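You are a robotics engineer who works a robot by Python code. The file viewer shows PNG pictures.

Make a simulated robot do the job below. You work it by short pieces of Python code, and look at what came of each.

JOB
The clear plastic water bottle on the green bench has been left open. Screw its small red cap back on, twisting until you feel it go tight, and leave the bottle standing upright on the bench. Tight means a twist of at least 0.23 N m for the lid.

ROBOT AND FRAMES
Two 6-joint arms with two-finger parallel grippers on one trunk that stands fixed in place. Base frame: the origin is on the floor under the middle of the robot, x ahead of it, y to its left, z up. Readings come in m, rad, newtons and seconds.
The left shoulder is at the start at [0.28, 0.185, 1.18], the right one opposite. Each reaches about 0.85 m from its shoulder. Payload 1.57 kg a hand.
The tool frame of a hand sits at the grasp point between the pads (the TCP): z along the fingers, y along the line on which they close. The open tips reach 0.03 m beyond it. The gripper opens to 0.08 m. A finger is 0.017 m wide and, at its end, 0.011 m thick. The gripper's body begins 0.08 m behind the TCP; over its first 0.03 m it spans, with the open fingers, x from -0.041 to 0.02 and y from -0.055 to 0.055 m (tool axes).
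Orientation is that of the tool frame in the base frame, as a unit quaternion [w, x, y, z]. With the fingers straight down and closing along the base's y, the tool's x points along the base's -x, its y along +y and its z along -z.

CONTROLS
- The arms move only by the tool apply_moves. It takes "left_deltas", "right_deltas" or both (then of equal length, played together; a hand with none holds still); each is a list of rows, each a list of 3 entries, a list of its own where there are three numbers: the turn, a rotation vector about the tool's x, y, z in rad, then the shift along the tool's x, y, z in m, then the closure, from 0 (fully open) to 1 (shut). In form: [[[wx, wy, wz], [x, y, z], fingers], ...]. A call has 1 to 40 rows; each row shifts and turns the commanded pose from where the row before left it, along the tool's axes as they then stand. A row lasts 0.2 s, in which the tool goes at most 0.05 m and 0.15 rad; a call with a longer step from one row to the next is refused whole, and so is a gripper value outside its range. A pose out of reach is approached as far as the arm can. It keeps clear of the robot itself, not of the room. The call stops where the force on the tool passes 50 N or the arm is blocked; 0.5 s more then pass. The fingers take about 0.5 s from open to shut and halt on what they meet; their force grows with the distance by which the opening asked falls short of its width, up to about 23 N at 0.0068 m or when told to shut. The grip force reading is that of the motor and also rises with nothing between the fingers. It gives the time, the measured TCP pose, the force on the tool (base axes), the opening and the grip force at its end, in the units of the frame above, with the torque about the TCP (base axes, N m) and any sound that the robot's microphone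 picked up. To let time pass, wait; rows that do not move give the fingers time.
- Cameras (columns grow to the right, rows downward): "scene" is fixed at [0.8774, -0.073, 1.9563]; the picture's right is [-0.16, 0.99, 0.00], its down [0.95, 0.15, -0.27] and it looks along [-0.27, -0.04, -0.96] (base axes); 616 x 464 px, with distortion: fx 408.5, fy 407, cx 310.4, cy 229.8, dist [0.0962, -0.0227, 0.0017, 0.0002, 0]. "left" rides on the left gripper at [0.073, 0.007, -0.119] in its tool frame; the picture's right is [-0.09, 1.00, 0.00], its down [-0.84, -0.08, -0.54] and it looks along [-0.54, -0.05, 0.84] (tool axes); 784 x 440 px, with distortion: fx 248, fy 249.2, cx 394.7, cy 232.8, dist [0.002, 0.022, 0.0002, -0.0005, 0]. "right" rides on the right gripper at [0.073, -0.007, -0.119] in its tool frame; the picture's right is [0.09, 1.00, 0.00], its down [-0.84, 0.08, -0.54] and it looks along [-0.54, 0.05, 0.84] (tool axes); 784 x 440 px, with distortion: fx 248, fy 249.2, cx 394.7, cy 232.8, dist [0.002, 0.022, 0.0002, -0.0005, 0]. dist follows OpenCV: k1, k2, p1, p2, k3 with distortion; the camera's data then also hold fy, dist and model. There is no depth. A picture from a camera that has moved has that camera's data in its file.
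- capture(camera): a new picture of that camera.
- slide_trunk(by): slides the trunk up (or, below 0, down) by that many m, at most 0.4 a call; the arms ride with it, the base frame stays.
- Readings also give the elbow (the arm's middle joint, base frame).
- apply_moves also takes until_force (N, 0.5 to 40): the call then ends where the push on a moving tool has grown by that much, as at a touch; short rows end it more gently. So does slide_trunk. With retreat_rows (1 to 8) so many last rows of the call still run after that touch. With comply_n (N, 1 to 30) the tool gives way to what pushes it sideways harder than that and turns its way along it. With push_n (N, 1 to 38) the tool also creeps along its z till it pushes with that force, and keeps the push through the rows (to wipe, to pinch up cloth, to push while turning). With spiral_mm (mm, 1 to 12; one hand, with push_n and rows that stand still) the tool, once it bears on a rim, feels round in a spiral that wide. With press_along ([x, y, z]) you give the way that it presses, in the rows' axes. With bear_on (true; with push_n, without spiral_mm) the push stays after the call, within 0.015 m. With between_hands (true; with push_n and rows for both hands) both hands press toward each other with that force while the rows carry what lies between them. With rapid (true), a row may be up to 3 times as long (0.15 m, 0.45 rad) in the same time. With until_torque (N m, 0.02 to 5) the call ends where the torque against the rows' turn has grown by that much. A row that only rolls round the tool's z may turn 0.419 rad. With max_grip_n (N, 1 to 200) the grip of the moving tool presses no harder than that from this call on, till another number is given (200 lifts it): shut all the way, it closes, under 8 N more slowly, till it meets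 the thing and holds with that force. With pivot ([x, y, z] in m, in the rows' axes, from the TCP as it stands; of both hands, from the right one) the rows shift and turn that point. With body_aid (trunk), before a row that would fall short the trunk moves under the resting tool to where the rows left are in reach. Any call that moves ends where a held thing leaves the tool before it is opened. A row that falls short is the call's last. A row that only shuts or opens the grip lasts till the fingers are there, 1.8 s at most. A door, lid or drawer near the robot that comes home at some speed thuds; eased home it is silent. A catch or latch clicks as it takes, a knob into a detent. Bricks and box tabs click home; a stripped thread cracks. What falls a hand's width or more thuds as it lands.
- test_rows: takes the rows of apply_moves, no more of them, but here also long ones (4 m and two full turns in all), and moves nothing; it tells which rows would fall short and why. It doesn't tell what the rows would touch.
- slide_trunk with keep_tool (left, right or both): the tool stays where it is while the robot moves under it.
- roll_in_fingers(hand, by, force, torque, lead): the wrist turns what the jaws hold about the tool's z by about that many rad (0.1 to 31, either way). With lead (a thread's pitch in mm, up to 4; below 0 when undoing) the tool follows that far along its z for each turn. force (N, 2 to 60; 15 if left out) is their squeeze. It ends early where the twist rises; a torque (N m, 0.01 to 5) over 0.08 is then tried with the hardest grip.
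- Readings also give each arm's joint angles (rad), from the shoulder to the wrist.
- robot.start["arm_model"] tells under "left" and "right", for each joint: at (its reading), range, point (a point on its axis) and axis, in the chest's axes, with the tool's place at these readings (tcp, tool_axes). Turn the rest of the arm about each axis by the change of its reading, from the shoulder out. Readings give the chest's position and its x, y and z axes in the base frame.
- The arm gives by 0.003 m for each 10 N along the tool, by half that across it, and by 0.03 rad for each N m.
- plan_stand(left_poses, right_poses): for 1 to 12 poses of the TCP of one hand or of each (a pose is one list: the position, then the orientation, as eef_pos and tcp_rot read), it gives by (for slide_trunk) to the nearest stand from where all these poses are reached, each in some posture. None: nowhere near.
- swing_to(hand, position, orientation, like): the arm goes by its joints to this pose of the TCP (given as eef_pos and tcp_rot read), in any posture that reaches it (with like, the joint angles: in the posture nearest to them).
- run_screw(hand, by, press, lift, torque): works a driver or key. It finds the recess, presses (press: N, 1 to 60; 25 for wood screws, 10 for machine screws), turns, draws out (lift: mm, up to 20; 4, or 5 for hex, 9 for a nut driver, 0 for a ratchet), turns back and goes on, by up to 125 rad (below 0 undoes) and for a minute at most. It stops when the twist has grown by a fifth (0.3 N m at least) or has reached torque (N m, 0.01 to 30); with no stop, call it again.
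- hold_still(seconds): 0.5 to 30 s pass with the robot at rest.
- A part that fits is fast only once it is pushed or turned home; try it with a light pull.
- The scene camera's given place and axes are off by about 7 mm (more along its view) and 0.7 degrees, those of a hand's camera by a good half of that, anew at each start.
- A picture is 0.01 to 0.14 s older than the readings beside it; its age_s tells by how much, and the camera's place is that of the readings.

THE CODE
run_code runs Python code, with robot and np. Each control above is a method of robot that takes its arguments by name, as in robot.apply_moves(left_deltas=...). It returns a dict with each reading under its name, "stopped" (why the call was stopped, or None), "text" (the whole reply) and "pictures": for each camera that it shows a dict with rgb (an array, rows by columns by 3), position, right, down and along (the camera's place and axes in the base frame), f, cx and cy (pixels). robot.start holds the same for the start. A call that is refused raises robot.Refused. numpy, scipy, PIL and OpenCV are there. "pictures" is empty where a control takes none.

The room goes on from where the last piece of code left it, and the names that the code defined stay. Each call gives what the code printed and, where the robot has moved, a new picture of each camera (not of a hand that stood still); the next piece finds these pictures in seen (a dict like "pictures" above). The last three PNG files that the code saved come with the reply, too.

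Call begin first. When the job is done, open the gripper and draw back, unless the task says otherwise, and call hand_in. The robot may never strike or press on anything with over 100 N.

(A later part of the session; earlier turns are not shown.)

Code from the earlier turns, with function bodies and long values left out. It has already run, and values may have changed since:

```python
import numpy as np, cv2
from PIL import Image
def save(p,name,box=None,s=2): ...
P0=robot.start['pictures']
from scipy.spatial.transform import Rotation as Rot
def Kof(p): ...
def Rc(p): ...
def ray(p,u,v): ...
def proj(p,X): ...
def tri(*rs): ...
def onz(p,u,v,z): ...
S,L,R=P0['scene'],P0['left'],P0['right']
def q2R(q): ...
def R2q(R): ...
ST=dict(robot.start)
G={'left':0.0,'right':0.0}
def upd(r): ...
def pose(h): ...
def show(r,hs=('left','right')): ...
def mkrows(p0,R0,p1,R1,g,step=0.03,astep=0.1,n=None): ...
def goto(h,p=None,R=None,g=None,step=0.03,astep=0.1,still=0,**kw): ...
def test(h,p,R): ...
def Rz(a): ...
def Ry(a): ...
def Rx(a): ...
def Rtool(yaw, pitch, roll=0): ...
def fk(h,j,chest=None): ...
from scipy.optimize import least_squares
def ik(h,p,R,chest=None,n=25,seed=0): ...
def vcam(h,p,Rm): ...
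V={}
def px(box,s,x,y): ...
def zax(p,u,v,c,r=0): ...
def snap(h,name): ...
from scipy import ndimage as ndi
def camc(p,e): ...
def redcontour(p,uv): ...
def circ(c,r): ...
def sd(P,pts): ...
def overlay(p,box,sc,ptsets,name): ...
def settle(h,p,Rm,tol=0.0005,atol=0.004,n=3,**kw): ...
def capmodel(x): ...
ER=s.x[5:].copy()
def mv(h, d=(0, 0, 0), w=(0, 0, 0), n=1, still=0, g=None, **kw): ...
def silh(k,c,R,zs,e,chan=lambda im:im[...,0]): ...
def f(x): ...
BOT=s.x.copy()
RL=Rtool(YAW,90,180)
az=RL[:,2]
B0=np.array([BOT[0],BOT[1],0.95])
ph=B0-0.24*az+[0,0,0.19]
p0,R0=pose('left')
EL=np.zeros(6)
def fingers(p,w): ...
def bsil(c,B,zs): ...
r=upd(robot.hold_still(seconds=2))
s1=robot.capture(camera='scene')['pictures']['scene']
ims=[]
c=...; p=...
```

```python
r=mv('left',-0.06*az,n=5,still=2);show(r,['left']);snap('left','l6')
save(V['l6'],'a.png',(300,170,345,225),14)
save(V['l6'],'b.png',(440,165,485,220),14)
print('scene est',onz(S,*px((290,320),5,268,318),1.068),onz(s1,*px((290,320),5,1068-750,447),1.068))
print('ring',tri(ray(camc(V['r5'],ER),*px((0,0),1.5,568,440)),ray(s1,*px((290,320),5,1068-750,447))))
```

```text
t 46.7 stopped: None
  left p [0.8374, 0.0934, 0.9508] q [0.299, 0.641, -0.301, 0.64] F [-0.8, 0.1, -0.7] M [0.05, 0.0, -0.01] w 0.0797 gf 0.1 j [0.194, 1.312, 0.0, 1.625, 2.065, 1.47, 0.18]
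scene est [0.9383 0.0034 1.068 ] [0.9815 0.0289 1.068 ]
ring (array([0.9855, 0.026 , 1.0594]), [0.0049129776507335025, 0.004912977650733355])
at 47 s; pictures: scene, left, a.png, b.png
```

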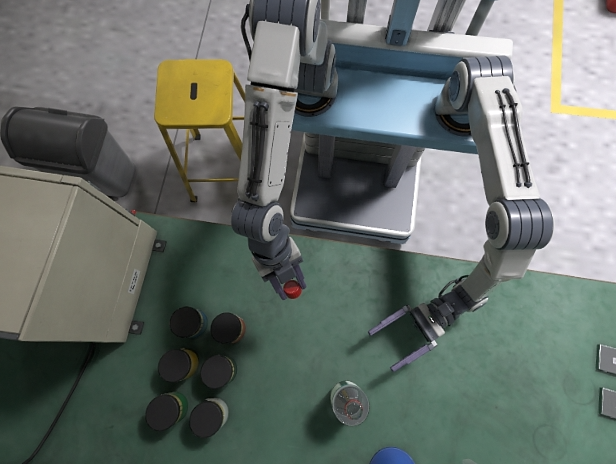

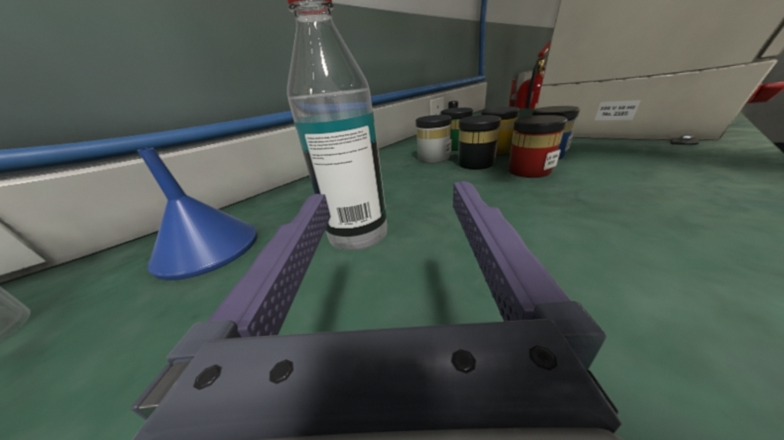

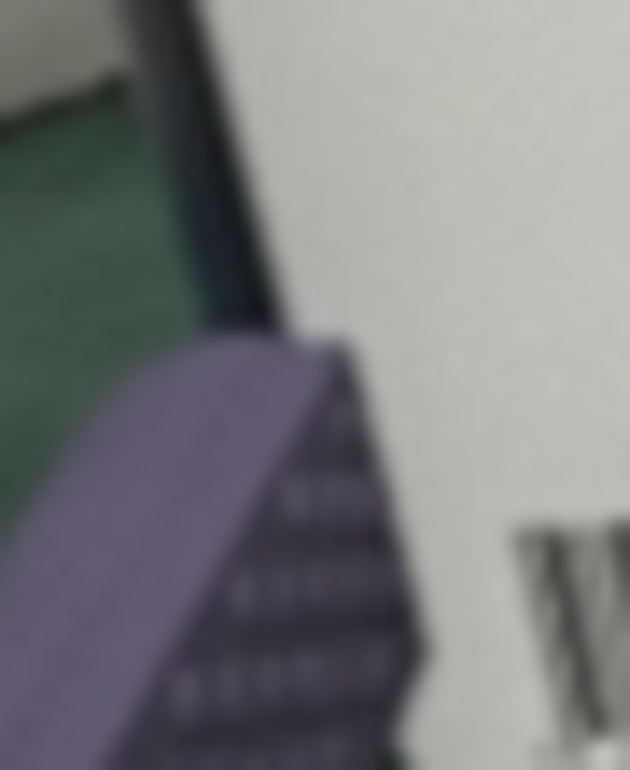

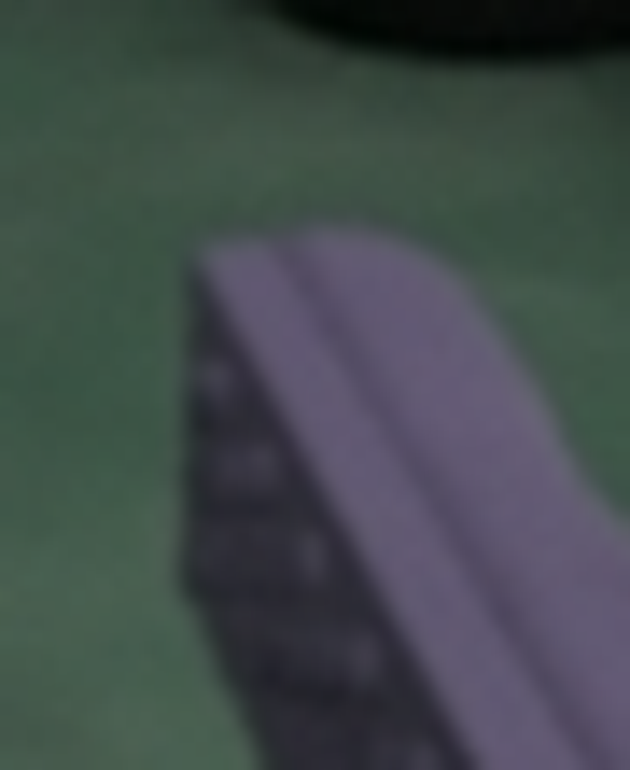

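```python
YAW=-42;RL=Rtool(YAW,90,180);az=RL[:,2];ay=RL[:,1]
B1=np.array([0.970,0.012,0.95])
print([j for j in ik('left',B1,RL,n=10) if j[5]>0])
r=goto('left',B1-0.14*az,RL,step=0.012,astep=0.04,still=3);show(r,['left']);snap('left','l7')
ims=[]
for k in('l2','l3','l6','l7'):
    p=V[k]
    ims.append(overlay(p,(280,0,460,280),2.6,[],None))
Image.fromarray(np.hstack(ims[:2])).save('a.png');Image.fromarray(np.hstack(ims[2:])).save('b.png')
```

```text
[array([-0.0455,  1.4889,  0.    ,  1.0564,  2.3599,  1.1218,  0.4068])]
t 48.2 stopped: None
  left p [0.8632, 0.1062, 0.9494] q [0.253, 0.661, -0.253, 0.659] F [-0.4, 0.9, 0.6] M [-0.02, 0.01, -0.01] w 0.0797 gf 0.0 j [0.169, 1.318, 0.0, 1.613, 2.231, 1.438, 0.166]
at 48 s; pictures: scene, left, a.png, b.png
```

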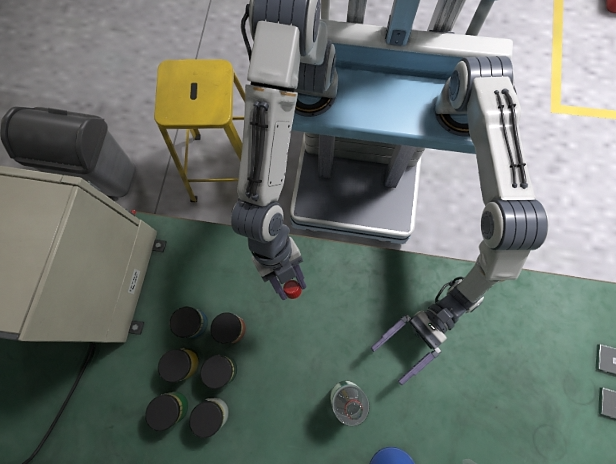

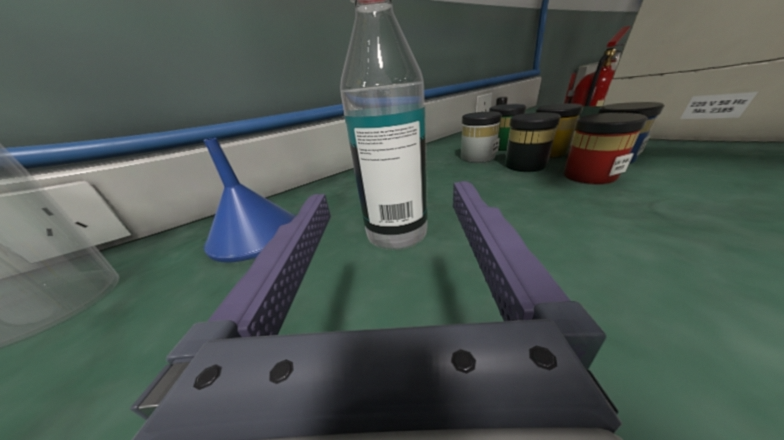

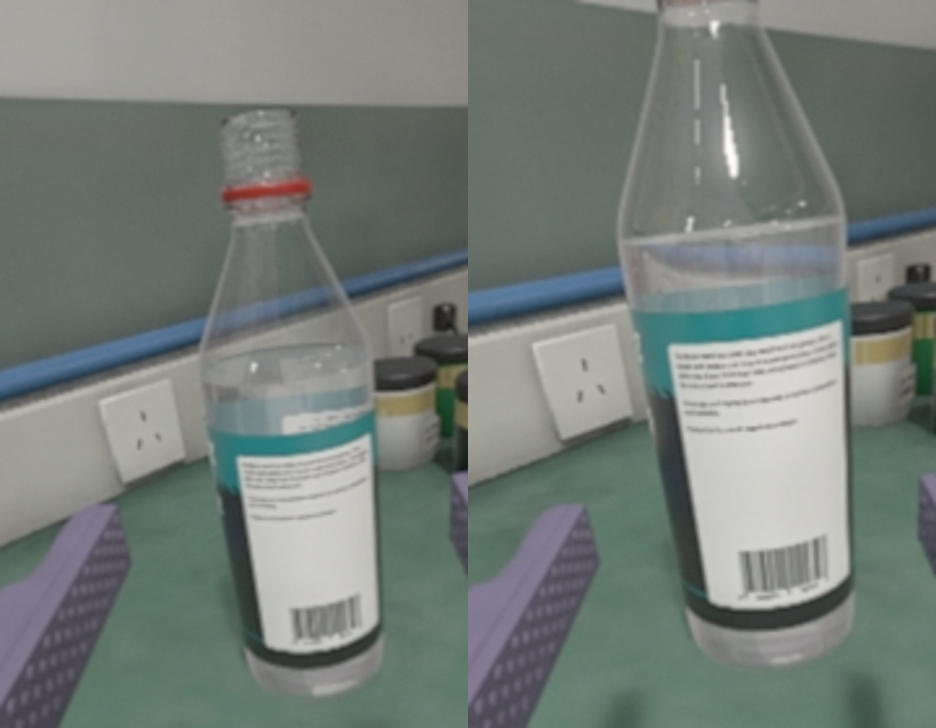

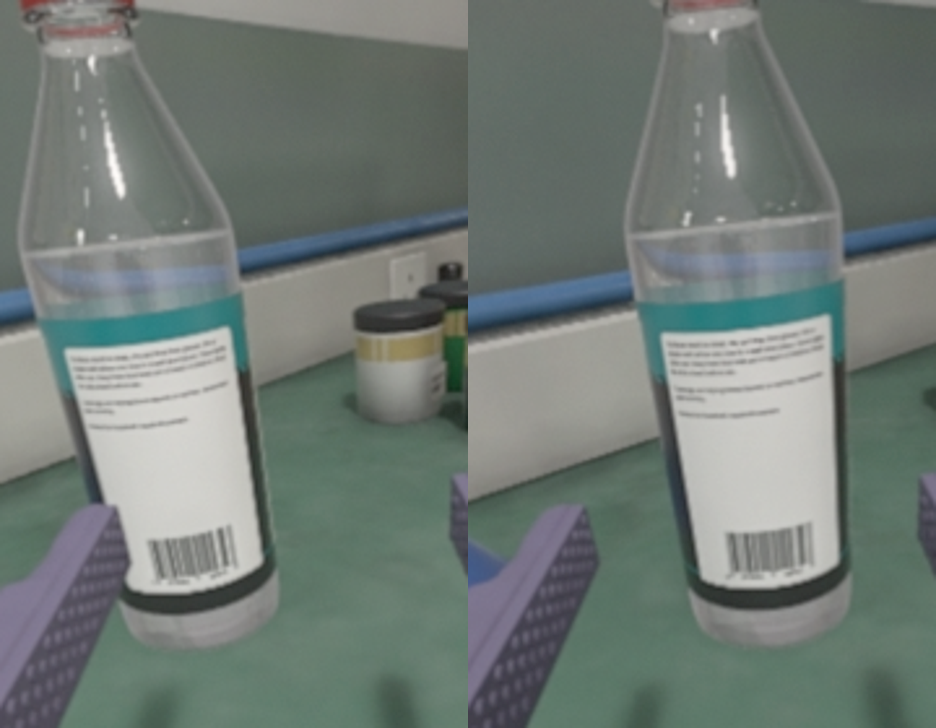

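```python
bb=(280,0)
ED={'l2':[px(bb,2.6,*q) for q in[(202,370),(210,440),(246,640),(373,365),(383,630)]],
'l3':[px(bb,2.6,*q) for q in[(150,235),(166,310),(218,610),(378,210),(381,290),(386,590)]],
'l6':[px(bb,2.6,*q) for q in[(20,250),(40,322),(237,235),(243,295),(278,585)]],
'l7':[px(bb,2.6,*q) for q in[(156,235),(171,303),(221,600),(372,205),(376,280),(383,580)]],
'l4':[px((260,40),4,*q) for q in[(28,385),(414,215),(436,335),(505,850)]]}
FL=np.array([(324.1,193.8),(330.4,215.9),(453.2,182.2),(452.5,207.0)])
FR=np.array([(333.2,184.2),(334.8,205.3),(456.7,195.3),(451.5,216.2)])
def corners(p,g): return np.array([[g[0],-g[1],g[2]],[-g[0],-g[1],g[2]],[g[0],g[1],g[2]],[-g[0],g[1],g[2]]])@p['Rt'].T+p['pt']
def eres(c,uvs,B):
    o=[]
    for uv in uvs:
        a,d=ray(c,*uv);o.append(abs(np.array([-d[1],d[0]])@(B[:2]-a[:2]))/np.linalg.norm(d[:2])-B[2])
    return np.array(o)
def f(x):
    e=x[:6];g=x[6:9];Bn=x[9:12];Bo=np.r_[x[12:14],x[11]]
    o=[(proj(camc(V['l6'],e),corners(V['l6'],g))-FL).ravel()/0.5,(proj(camc(V['c3'],ER),corners(V['c3'],g))-FR).ravel()/1.5]
    for k in ED:o.append(eres(camc(V[k],e),ED[k],Bo if k in('l2','l3') else Bn)/0.0006)
    o+= [e[:3]/0.003,e[3:]/0.005,(Bo[:2]-BOT[:2])/0.001,[(g[1]-0.0399)/0.0005],(Bn[:2]-Bo[:2]-[0.0432,0.0255])/0.002]
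    return np.concatenate(o)
s=least_squares(f,np.r_[np.zeros(6),.008,.04,.03,.97,.012,.038,BOT[:2]],x_scale=.001);print(s.x);print(s.fun.round(1))
print(np.sqrt(np.diag(np.linalg.inv(s.jac.T@s.jac))))
EL=s.x[:6].copy();BN=s.x[9:12].copy();FG=s.x[6:9].copy()
p=V['l7'];c=camc(p,EL);print(p['Rt'].T@(np.r_[BN[:2],.95]-p['pt']))
_=overlay(p,(290,60,500,280),5,[proj(c,bsil(c,BN,np.linspace(.86,1.0,30))),proj(c,fingers(p,0.0797))],'a.png')
```

```text
[-0.0057  0.0013  0.0017 -0.002   0.0011 -0.004   0.0083  0.0407  0.0285
  0.9714  0.015   0.0374  0.9293 -0.0112]
[ 0.4 -0.3 -0.2  1.1 -0.4  0.6 -0.8 -1.2 -0.2 -0.2 -0.6  1.1  0.1 -0.2
 -0.1  0.4 -2.4  0.5 -0.7 -0.7  0.5  1.  -0.2  2.  -1.2 -0.3 -0.3 -0.7
 -0.3  1.4  0.5 -0.1  0.5 -0.9  1.8 -1.5 -0.2  0.1  0.4 -0.9  0.9  0.8
 -1.9  0.4  0.6 -0.4  0.2 -0.8  2.5  2.3  1.7 -0.5  0.3]
[0.0009 0.0006 0.0011 0.0032 0.0045 0.0016 0.0002 0.0003 0.001  0.0013
 0.001  0.0002 0.0007 0.0008]
[ 0.002  -0.0023  0.1408]
at 48 s; pictures: a.png
```

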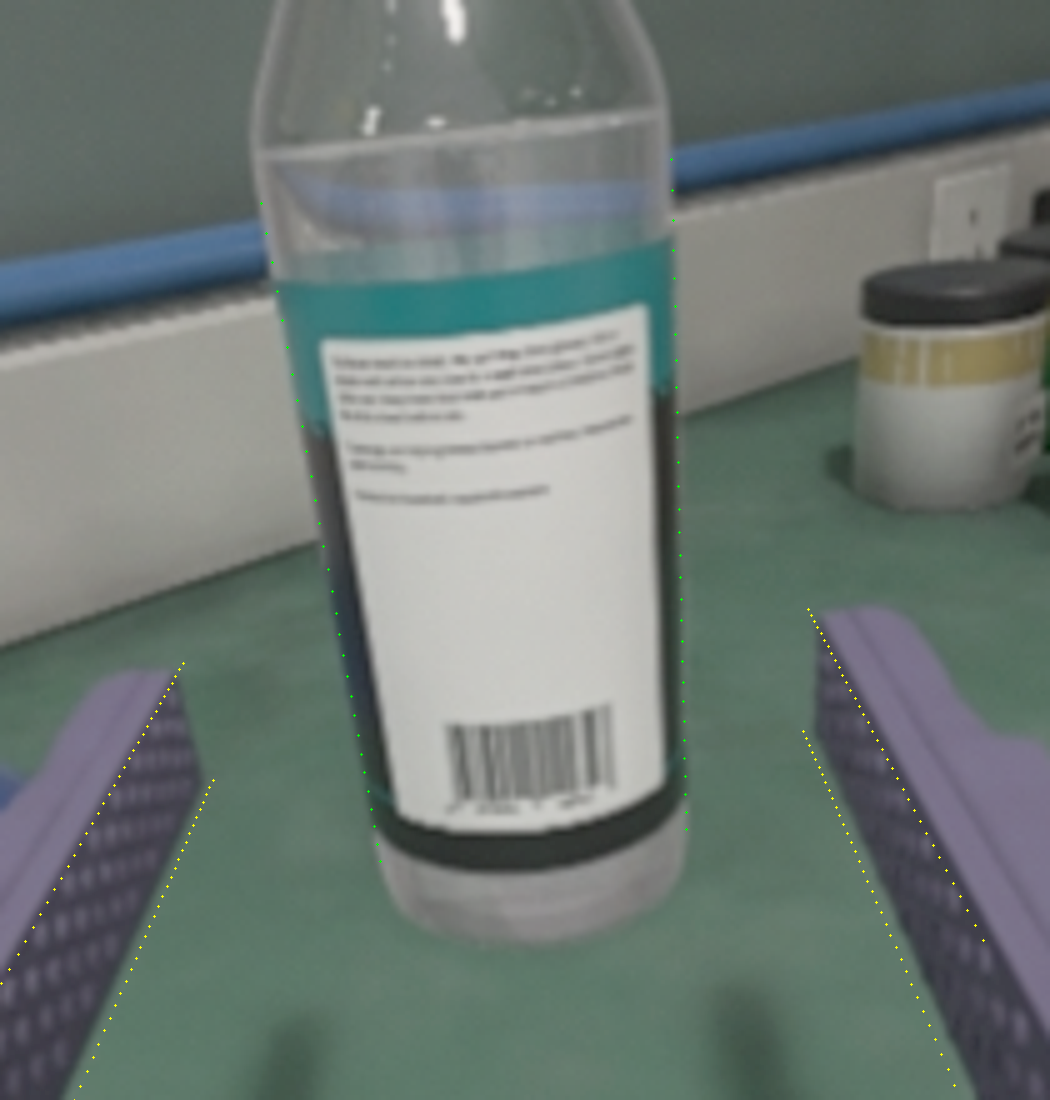

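```python
def findbot(p,B,zs=np.linspace(0.955,0.985,10),rng=0.004,e=None,fixR=False):
    c=camc(p,EL if e is None else e);im=p['rgb'].astype(float);uvs=[]
    d=B[:2]-c['position'][:2];D=np.linalg.norm(d);d=d/D;n=np.array([-d[1],d[0]]);R=B[2];a=R*R/D;b=R*np.sqrt(1-(R/D)**2)
    for sg in(-1,1):
        for z in zs:
            t=np.linspace(b-rng,b+rng,41);P=np.c_[B[0]-a*d[0]+sg*t*n[0],B[1]-a*d[1]+sg*t*n[1],np.full(41,z)];uv=proj(c,P)
            g=sum(np.gradient(ndi.gaussian_filter1d(ndi.map_coordinates(im[...,ch],[uv[:,1],uv[:,0]],order=3),2))**2 for ch in range(3))
            uvs.append(uv[g.argmax()])
    s=least_squares(lambda x:eres(c,uvs,np.r_[x,R]),B[:2],loss='soft_l1',f_scale=0.0004,x_scale=.001)
    return np.r_[s.x,R],np.array(uvs),np.std(s.fun)
def look(name,B,box=(290,30,500,280),sc=4):
    p=snap('left',name);Bn,uvs,sdv=findbot(p,B);c=camc(p,EL)
    t=p['Rt'].T@(np.r_[Bn[:2],p['pt'][2]]-p['pt']);print(name,Bn,'sd',round(sdv,5),'in tool mm',t*1000)
    overlay(p,box,sc,[proj(c,bsil(c,Bn,np.linspace(.86,1.0,30))),proj(c,fingers(p,ST['left_grip_width'])),uvs],'a.png')
    return Bn,t
Bn,t=look('l8',BN)
r=mv('left',ay*t[1]+az*(t[2]-0.085),n=6,still=3,until_force=2.5);show(r,['left'])
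Bn,t=look('l9',Bn)
```

```text
l8 [0.9711 0.0156 0.0374] sd 0.00019 in tool mm [  0.5183  -2.6118 140.1337]
t 51.2 stopped: None
  left p [0.9082, 0.0703, 0.9493] q [0.252, 0.661, -0.252, 0.66] F [-1.4, -0.5, 0.1] M [0.03, -0.03, 0.03] w 0.0797 gf 0.1 j [0.079, 1.367, 0.0, 1.426, 2.304, 1.33, 0.257]
l9 [0.9714 0.0158 0.0374] sd 0.00027 in tool mm [ 0.0946  0.0805 83.998 ]
at 51 s; pictures: scene, left, a.png
```

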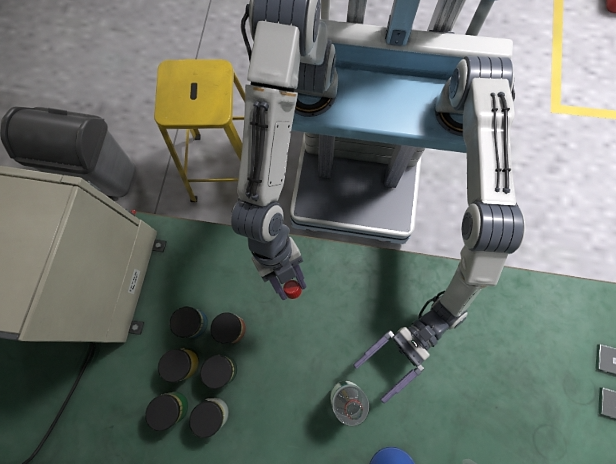

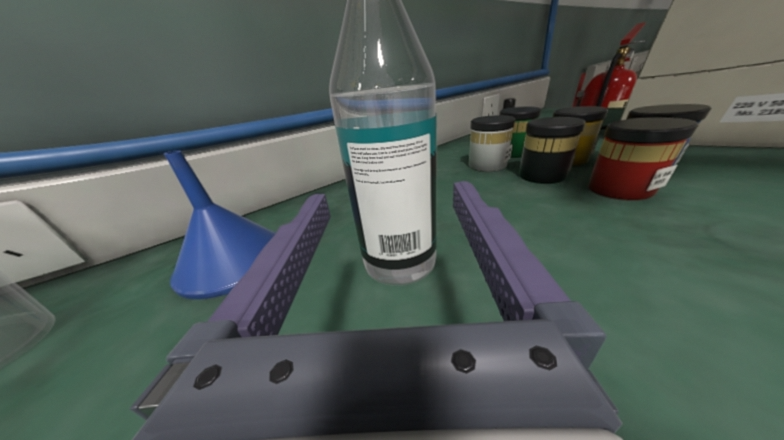

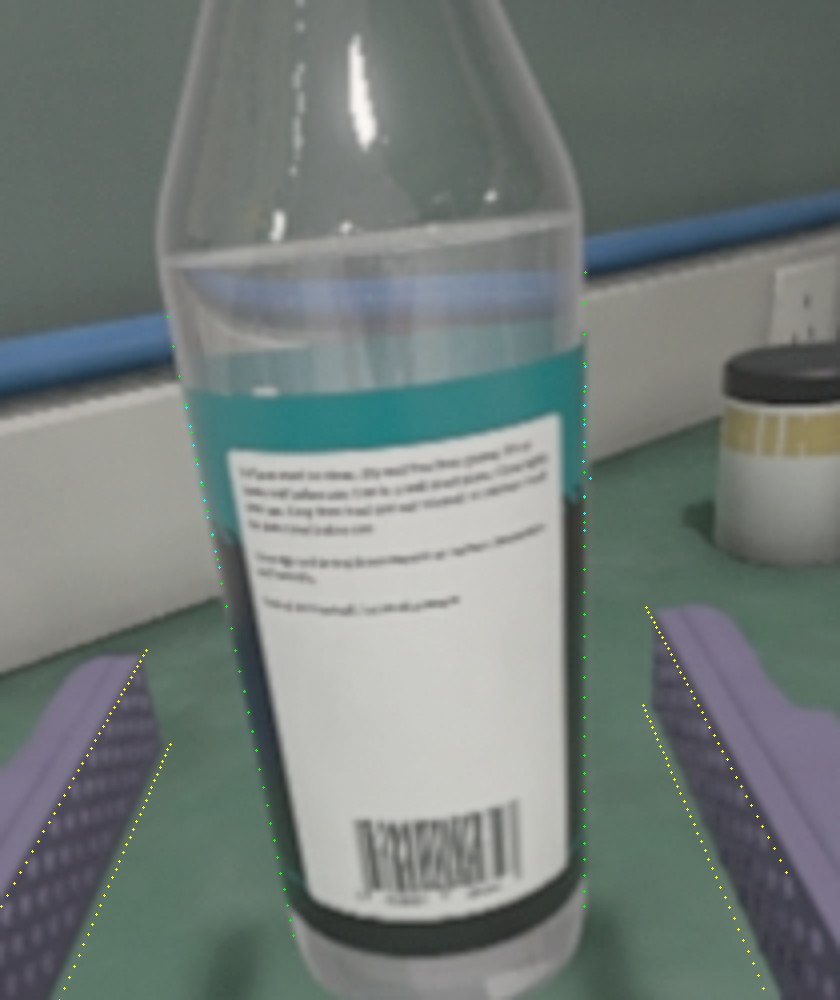

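```python
r=mv('left',az*(t[2]-0.046),n=10,still=3,until_force=2.0);show(r,['left'])
Bn,t=look('l10',Bn,box=(280,30,510,300))
```

```text
t 54.0 stopped: None
  left p [0.9363, 0.0461, 0.9489] q [0.252, 0.662, -0.253, 0.659] F [0.1, 0.0, -0.7] M [-0.02, -0.04, 0.03] w 0.0797 gf 0.1 j [0.023, 1.412, 0.0, 1.281, 2.337, 1.246, 0.319]
l10 [0.9791 0.0114 0.0374] sd 0.00145 in tool mm [ 0.1663 -2.2592 55.324 ]
at 54 s; pictures: scene, left, a.png
```

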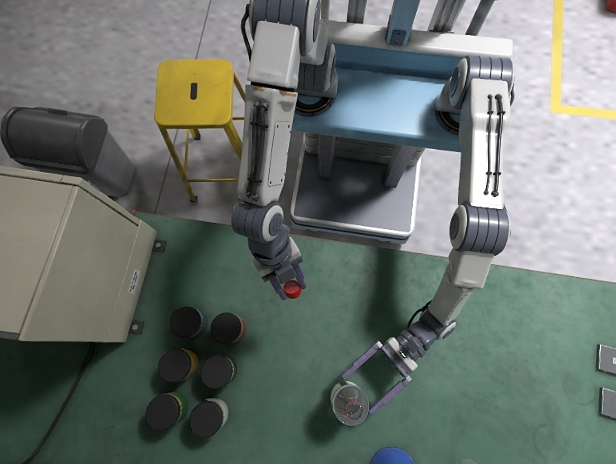

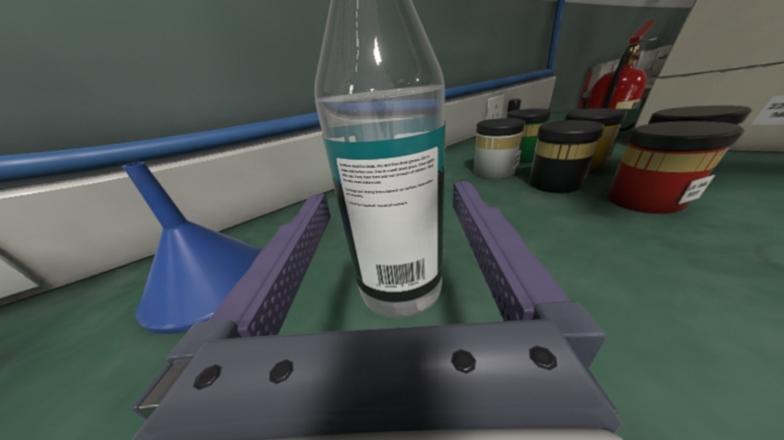

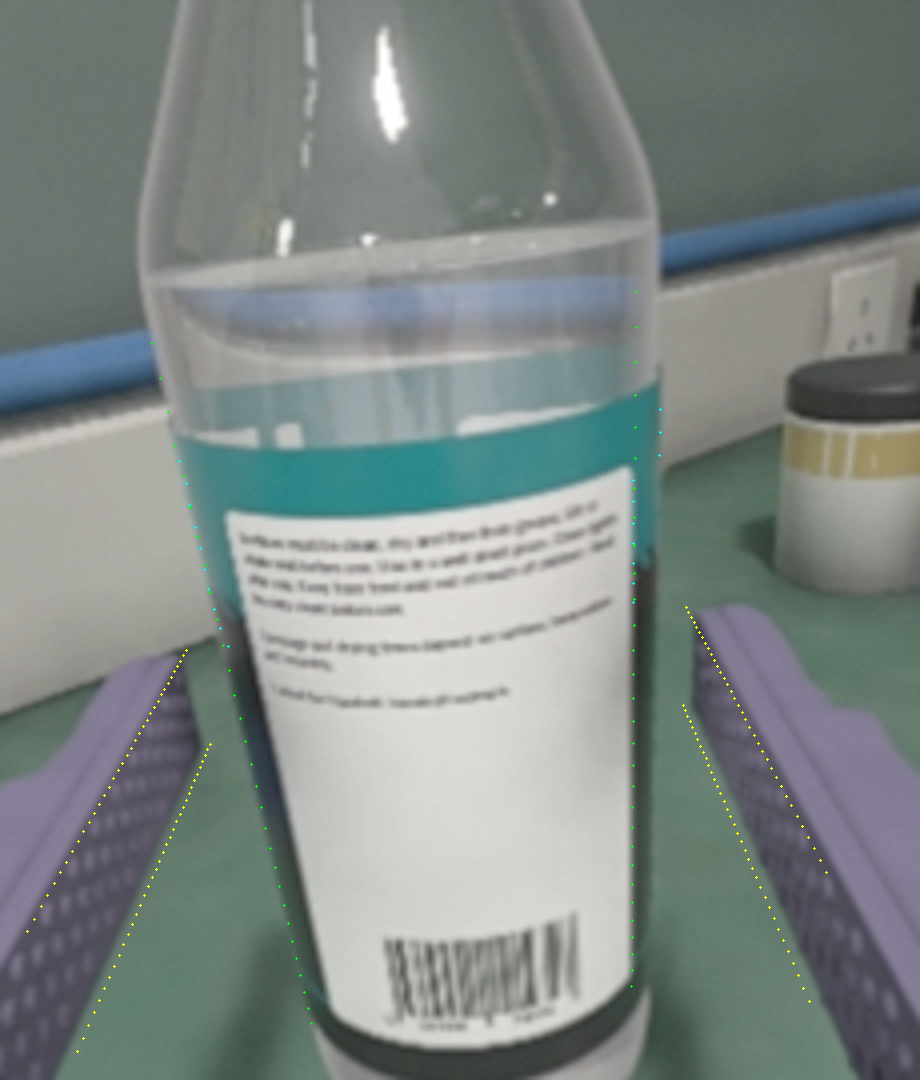

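```python
B2=np.array([0.9714,0.0158,0.0374])
def look(name,B,box=(270,30,520,300),sc=4,zs=np.linspace(0.972,0.984,8),rng=0.0018):
    p=snap('left',name);Bn,uvs,sdv=findbot(p,B,zs,rng);c=camc(p,EL)
    t=p['Rt'].T@(np.r_[Bn[:2],p['pt'][2]]-p['pt']);print(name,Bn,'sd',round(sdv,5),'in tool mm',t*1000)
    overlay(p,box,sc,[proj(c,bsil(c,Bn,np.linspace(.86,1.0,30))),proj(c,fingers(p,ST['left_grip_width'])),uvs],'a.png')
    return Bn,t
Bn,t=look('l10',B2)
if abs(t[1])<0.0015:
    r=mv('left',az*(t[2]-0.022)+ay*t[1]*0.5,n=10,still=3,until_force=2.0);show(r,['left'])
    Bn,t=look('l11',Bn)
```

```text
l10 [0.971  0.0153 0.0374] sd 0.0002 in tool mm [ 0.1378  0.2135 46.7278]
t 56.8 stopped: None
  left p [0.9556, 0.03, 0.9484] q [0.252, 0.661, -0.253, 0.66] F [0.1, 0.1, -0.3] M [0.01, -0.01, 0.0] w 0.0797 gf 0.0 j [-0.01, 1.454, 0.0, 1.161, 2.349, 1.18, 0.367]
l11 [0.9723 0.0148 0.0374] sd 0.0002 in tool mm [ 0.065   0.6337 21.8067]
at 57 s; pictures: scene, left, a.png
```

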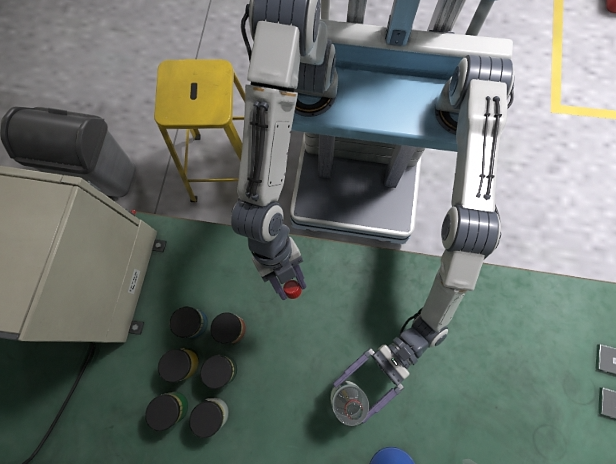

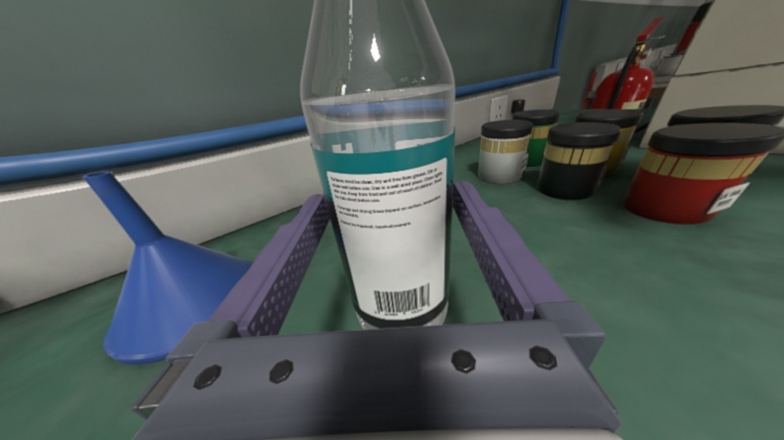

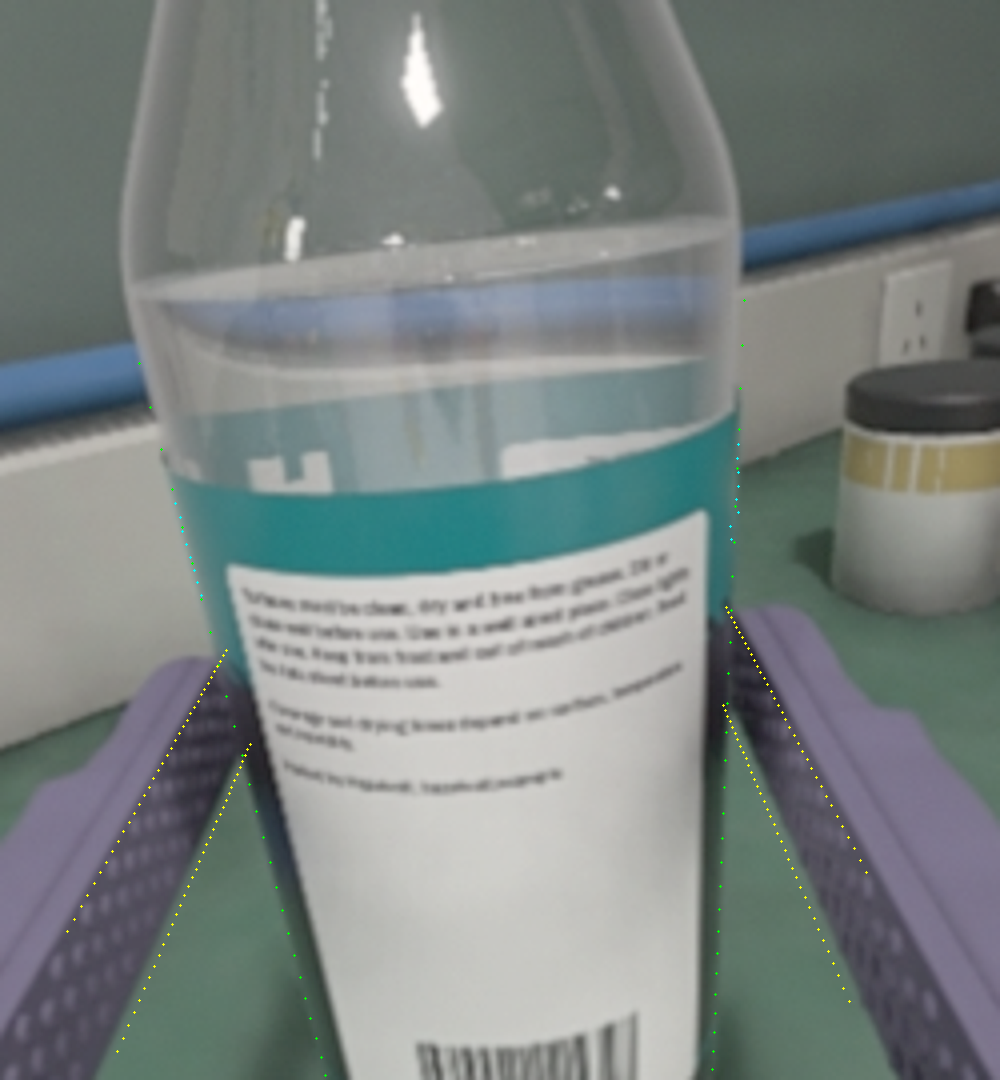

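```python
r=mv('left',az*t[2]+ay*t[1]*0.7,n=8,still=3,until_force=2.0);show(r,['left'])
Bn,t=look('l12',Bn)
r=mv('left',g=1.0,still=3,max_grip_n=6);show(r,['left'])
r=mv('left',g=1.0,still=3,max_grip_n=14);show(r,['left'])
r=mv('left',g=1.0,still=3,max_grip_n=20);show(r,['left'])
Bn,t=look('l13',Bn)
```

```text
t 59.2 stopped: None
  left p [0.9704, 0.0149, 0.9477] q [0.252, 0.662, -0.252, 0.66] F [-0.2, 0.3, -0.1] M [-0.01, -0.06, 0.0] w 0.0797 gf 0.0 j [-0.04, 1.492, 0.0, 1.052, 2.356, 1.121, 0.408]
l12 [0.9728 0.0145 0.0374] sd 0.00032 in tool mm [ 0.005  -0.7373  0.648 ]
t 60.6 stopped: None
  left p [0.9703, 0.0148, 0.9481] q [0.252, 0.663, -0.251, 0.659] F [0.2, 0.1, 1.1] M [-0.04, -0.06, 0.0] w 0.0741 gf 4.9 j [-0.038, 1.491, 0.0, 1.054, 2.356, 1.121, 0.41]
t 61.5 stopped: None
  left p [0.9703, 0.0148, 0.9482] q [0.251, 0.661, -0.251, 0.661] F [0.4, -0.3, 2.1] M [0.02, 0.02, 0.0] w 0.0725 gf 12.7 j [-0.038, 1.491, 0.0, 1.054, 2.356, 1.121, 0.41]
t 62.4 stopped: None
  left p [0.9703, 0.0148, 0.9482] q [0.253, 0.661, -0.252, 0.66] F [0.7, -0.1, 0.9] M [-0.01, 0.01, -0.01] w 0.0719 gf 17.2 j [-0.038, 1.491, 0.0, 1.054, 2.356, 1.121, 0.41]
l13 [0.9755 0.0122 0.0374] sd 0.00016 in tool mm [ 0.0132 -0.1165  5.5146]
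at 62 s; pictures: scene, left, a.png
```

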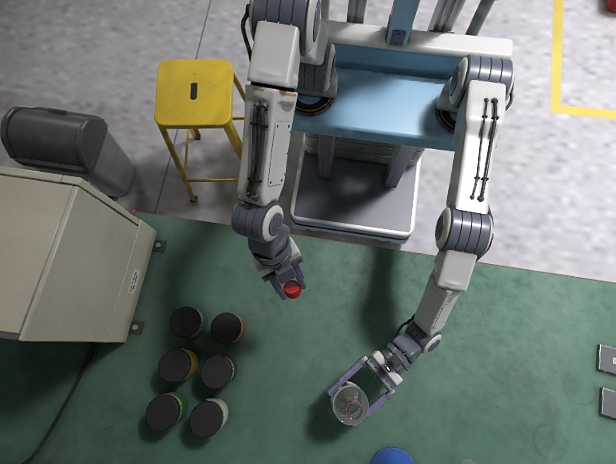

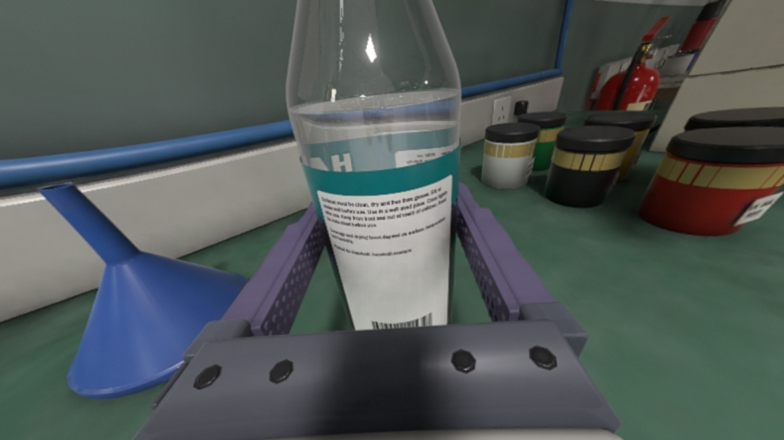

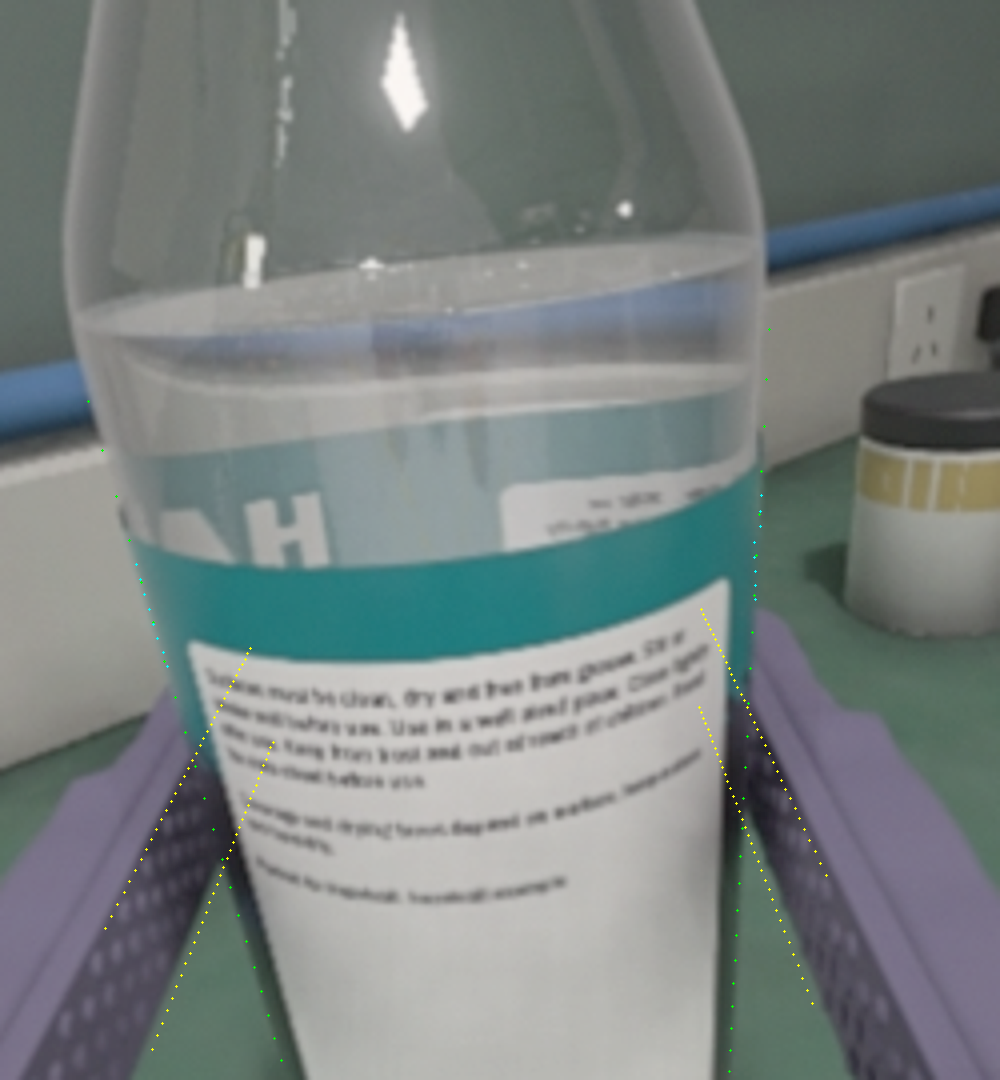

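```python
r=goto('right',[0.72,-0.17,1.19],Rtool(38,15),step=0.02);show(r,['right'])
ZG=pose('left')[0][2];PG=pose('left')
r=mv('left',(0,0,0.017),n=6,still=4);show(r,['left']);print(r.get('left_mean force'))
Bn,t=look('l14',Bn,zs=np.linspace(0.972,0.984,8)+0.015)
```

```text
t 63.8 stopped: None
  right p [0.721, -0.1698, 1.1892] q [0.124, -0.322, 0.938, 0.044] F [1.4, 0.7, -0.3] M [-0.07, -0.01, 0.01] w 0.0338 gf 17.7 j [0.052, 0.243, 0.0, 1.74, 0.209, 0.97, -0.815]
t 65.8 stopped: None
  left p [0.9697, 0.0139, 0.9648] q [0.252, 0.662, -0.252, 0.659] F [0.1, -0.7, -6.3] M [0.05, 0.02, 0.01] w 0.0719 gf 16.9 j [-0.04, 1.44, 0.0, 1.108, 2.358, 1.121, 0.408]
[0.01, -0.37, -6.7]
l14 [0.9756 0.0113 0.0374] sd 0.00015 in tool mm [ 0.0213 -0.0929  5.2142]
at 66 s; pictures: scene, right, left, a.png
```

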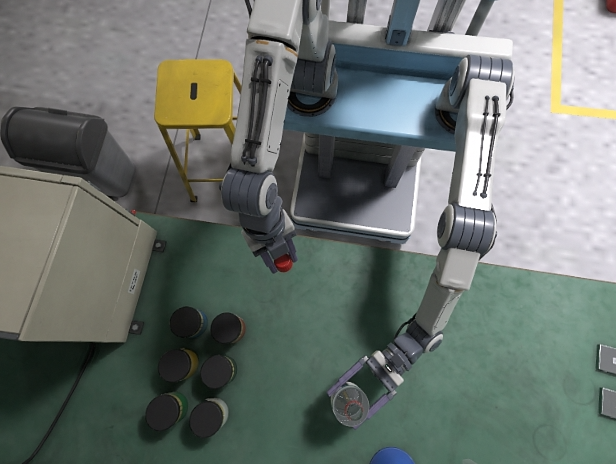

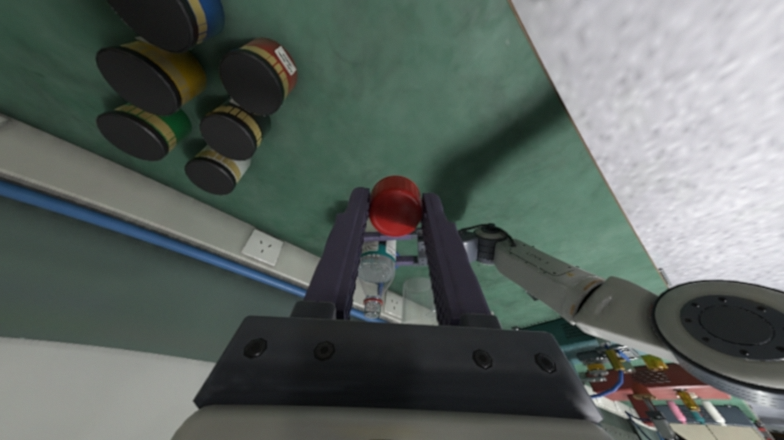

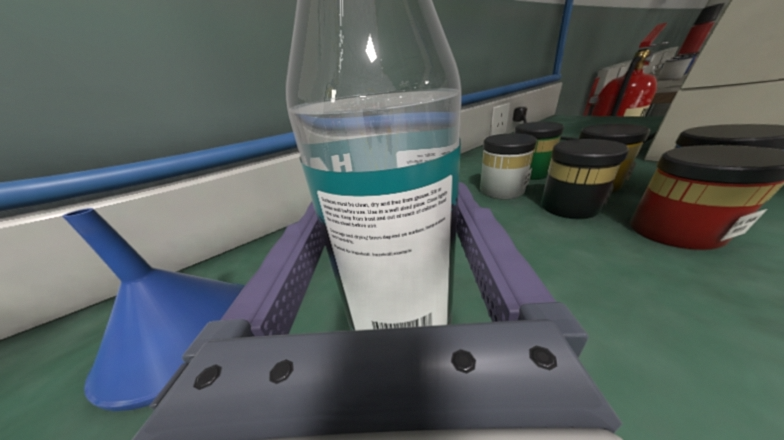

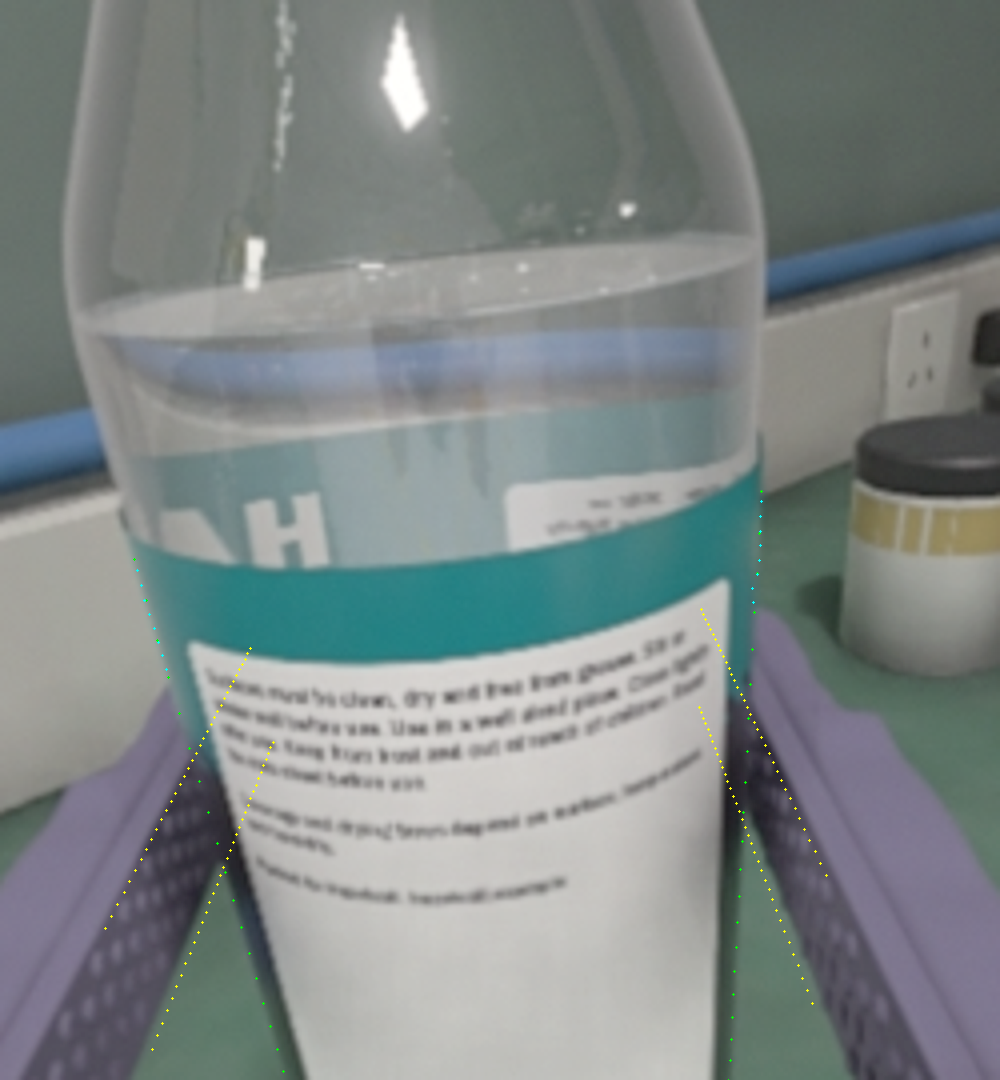

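```python
def smooth(h,d,w=(0,0,0),n=25,still=2,**kw):
    p0,R0=pose(h);sv=(1-np.cos(np.linspace(0,np.pi,n+1)))/2;rows=[]
    for a,b in zip(sv[:-1],sv[1:]):
        Ra=Rot.from_rotvec(np.array(w)*a).as_matrix()@R0
        rows.append([(Ra.T@np.array(w)*(b-a)).tolist(),(Ra.T@np.array(d)*(b-a)).tolist(),G[h]])
    rows+=[[[0,0,0],[0,0,0],G[h]]]*still
    return upd(robot.apply_moves(**{h+'_deltas':rows},**kw))
p0,R0=pose('left')
r=smooth('left',[0.76-p0[0],-0.03-p0[1],0],(0,0,np.radians(-10)),n=28,still=3);show(r,['left']);print(r.get('left_mean force'))
p0,R0=pose('left');print(R0)
r=mv('left',(0,0,-(p0[2]-ZG-0.004)),n=5,still=3);show(r,['left']);print(r.get('left_mean force'))
r=mv('left',(0,0,-0.008),n=12,until_force=5);show(r,['left'])
r=upd(robot.hold_still(seconds=1));show(r,['left']);print(r.get('left_mean force'))
```

```text
t 72.1 stopped: None
  left p [0.7619, -0.0293, 0.9665] q [0.309, 0.639, -0.307, 0.633] F [0.1, -0.1, -6.5] M [0.0, 0.04, -0.01] w 0.0719 gf 17.0 j [-0.11, 1.216, 0.0, 1.963, 2.349, 1.592, -0.023]
[-0.05, 0.32, -6.93]
[[ 0.0089 -0.7845  0.62  ]
 [-0.0012 -0.6201 -0.7846]
 [ 1.      0.0062 -0.0064]]
t 73.8 stopped: None
  left p [0.7617, -0.0296, 0.9518] q [0.31, 0.639, -0.308, 0.633] F [0.0, 0.7, -5.3] M [0.01, -0.01, -0.01] w 0.0719 gf 17.4 j [-0.112, 1.26, 0.0, 1.936, 2.349, 1.602, -0.033]
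[-0.05, -0.29, -7.39]
t 76.1 stopped: stopped in row 9 (left hand): the force on the tool changed by as much as was asked; the commanded pose now lies on the row's line, as far along as the tool got
  left p [0.761, -0.0287, 0.9484] q [0.308, 0.638, -0.308, 0.634] F [0.1, 0.2, -2.6] M [0.04, -0.11, -0.01] w 0.0719 gf 17.0 j [-0.11, 1.271, 0.0, 1.925, 2.347, 1.606, -0.037]
t 77.1 stopped: None
  left p [0.7611, -0.0287, 0.9484] q [0.308, 0.638, -0.308, 0.634] F [-0.1, 0.1, -3.1] M [0.04, -0.06, 0.01] w 0.0719 gf 16.8 j [-0.11, 1.271, 0.0, 1.925, 2.347, 1.604, -0.035]
[0.37, 0.39, -3.67]
at 77 s; pictures: scene, left
```

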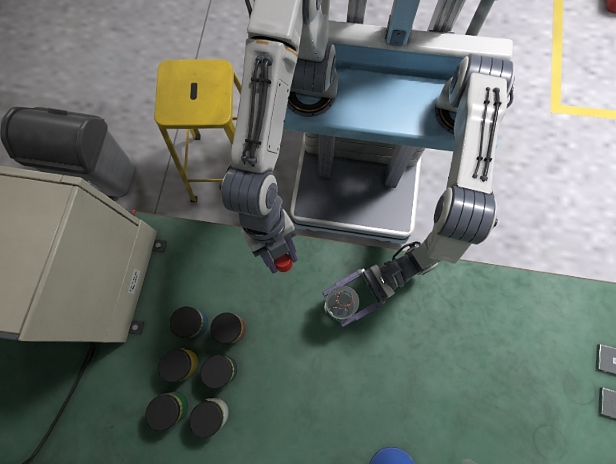

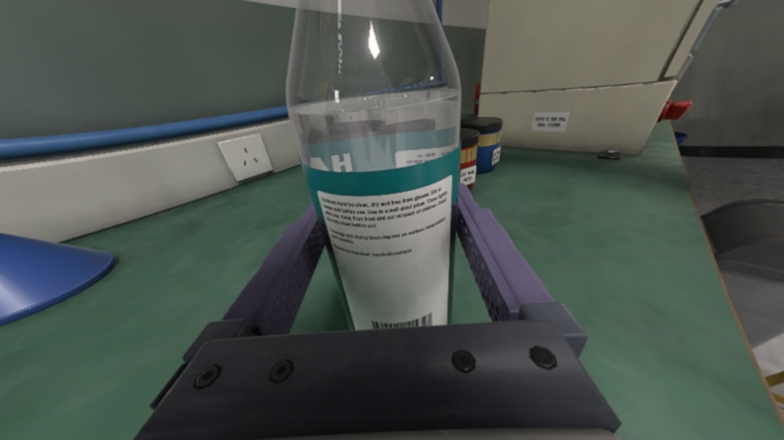

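```python
p0,R0=pose('left');print(R0[:,0],PG[1][:,0])
w=np.cross(R0[:,0],[0,0,1.]);print(w)
r=mv('left',(0,0,-0.0006),w*0.8,n=3,still=4);show(r,['left']);print(r.get('left_mean force'),pose('left')[1][:,0])
r=goto('right',[0.745,-0.10,1.175],Rtool(15,5),step=0.02,astep=0.08,still=2);show(r)
snap('right','n0')
```

```text
[ 0.0051 -0.0025  1.    ] [0.0018 0.0008 1.    ]
[-0.0025 -0.0051  0.    ]
t 78.6 stopped: None
  left p [0.7611, -0.0285, 0.9485] q [0.31, 0.637, -0.307, 0.635] F [-0.7, 0.7, -3.6] M [0.14, 0.02, 0.0] w 0.0719 gf 17.2 j [-0.11, 1.272, 0.0, 1.923, 2.347, 1.609, -0.035]
[-0.27, 0.51, -3.46] [0.0044 0.0026 1.    ]
t 80.3 stopped: None
  left p [0.7611, -0.0286, 0.9484] q [0.31, 0.637, -0.307, 0.636] F [0.2, -0.2, -2.1] M [0.13, 0.03, 0.01] w 0.0719 gf 17.4 j [-0.11, 1.274, 0.0, 1.923, 2.347, 1.609, -0.035]
  right p [0.7451, -0.1013, 1.175] q [0.043, -0.129, 0.991, 0.006] F [-0.3, -0.7, -0.7] M [0.01, 0.0, 0.0] w 0.0338 gf 17.2 j [-0.178, 0.422, 0.0, 1.494, 0.007, 1.14, -0.084]
at 80 s; pictures: scene, right, left
```

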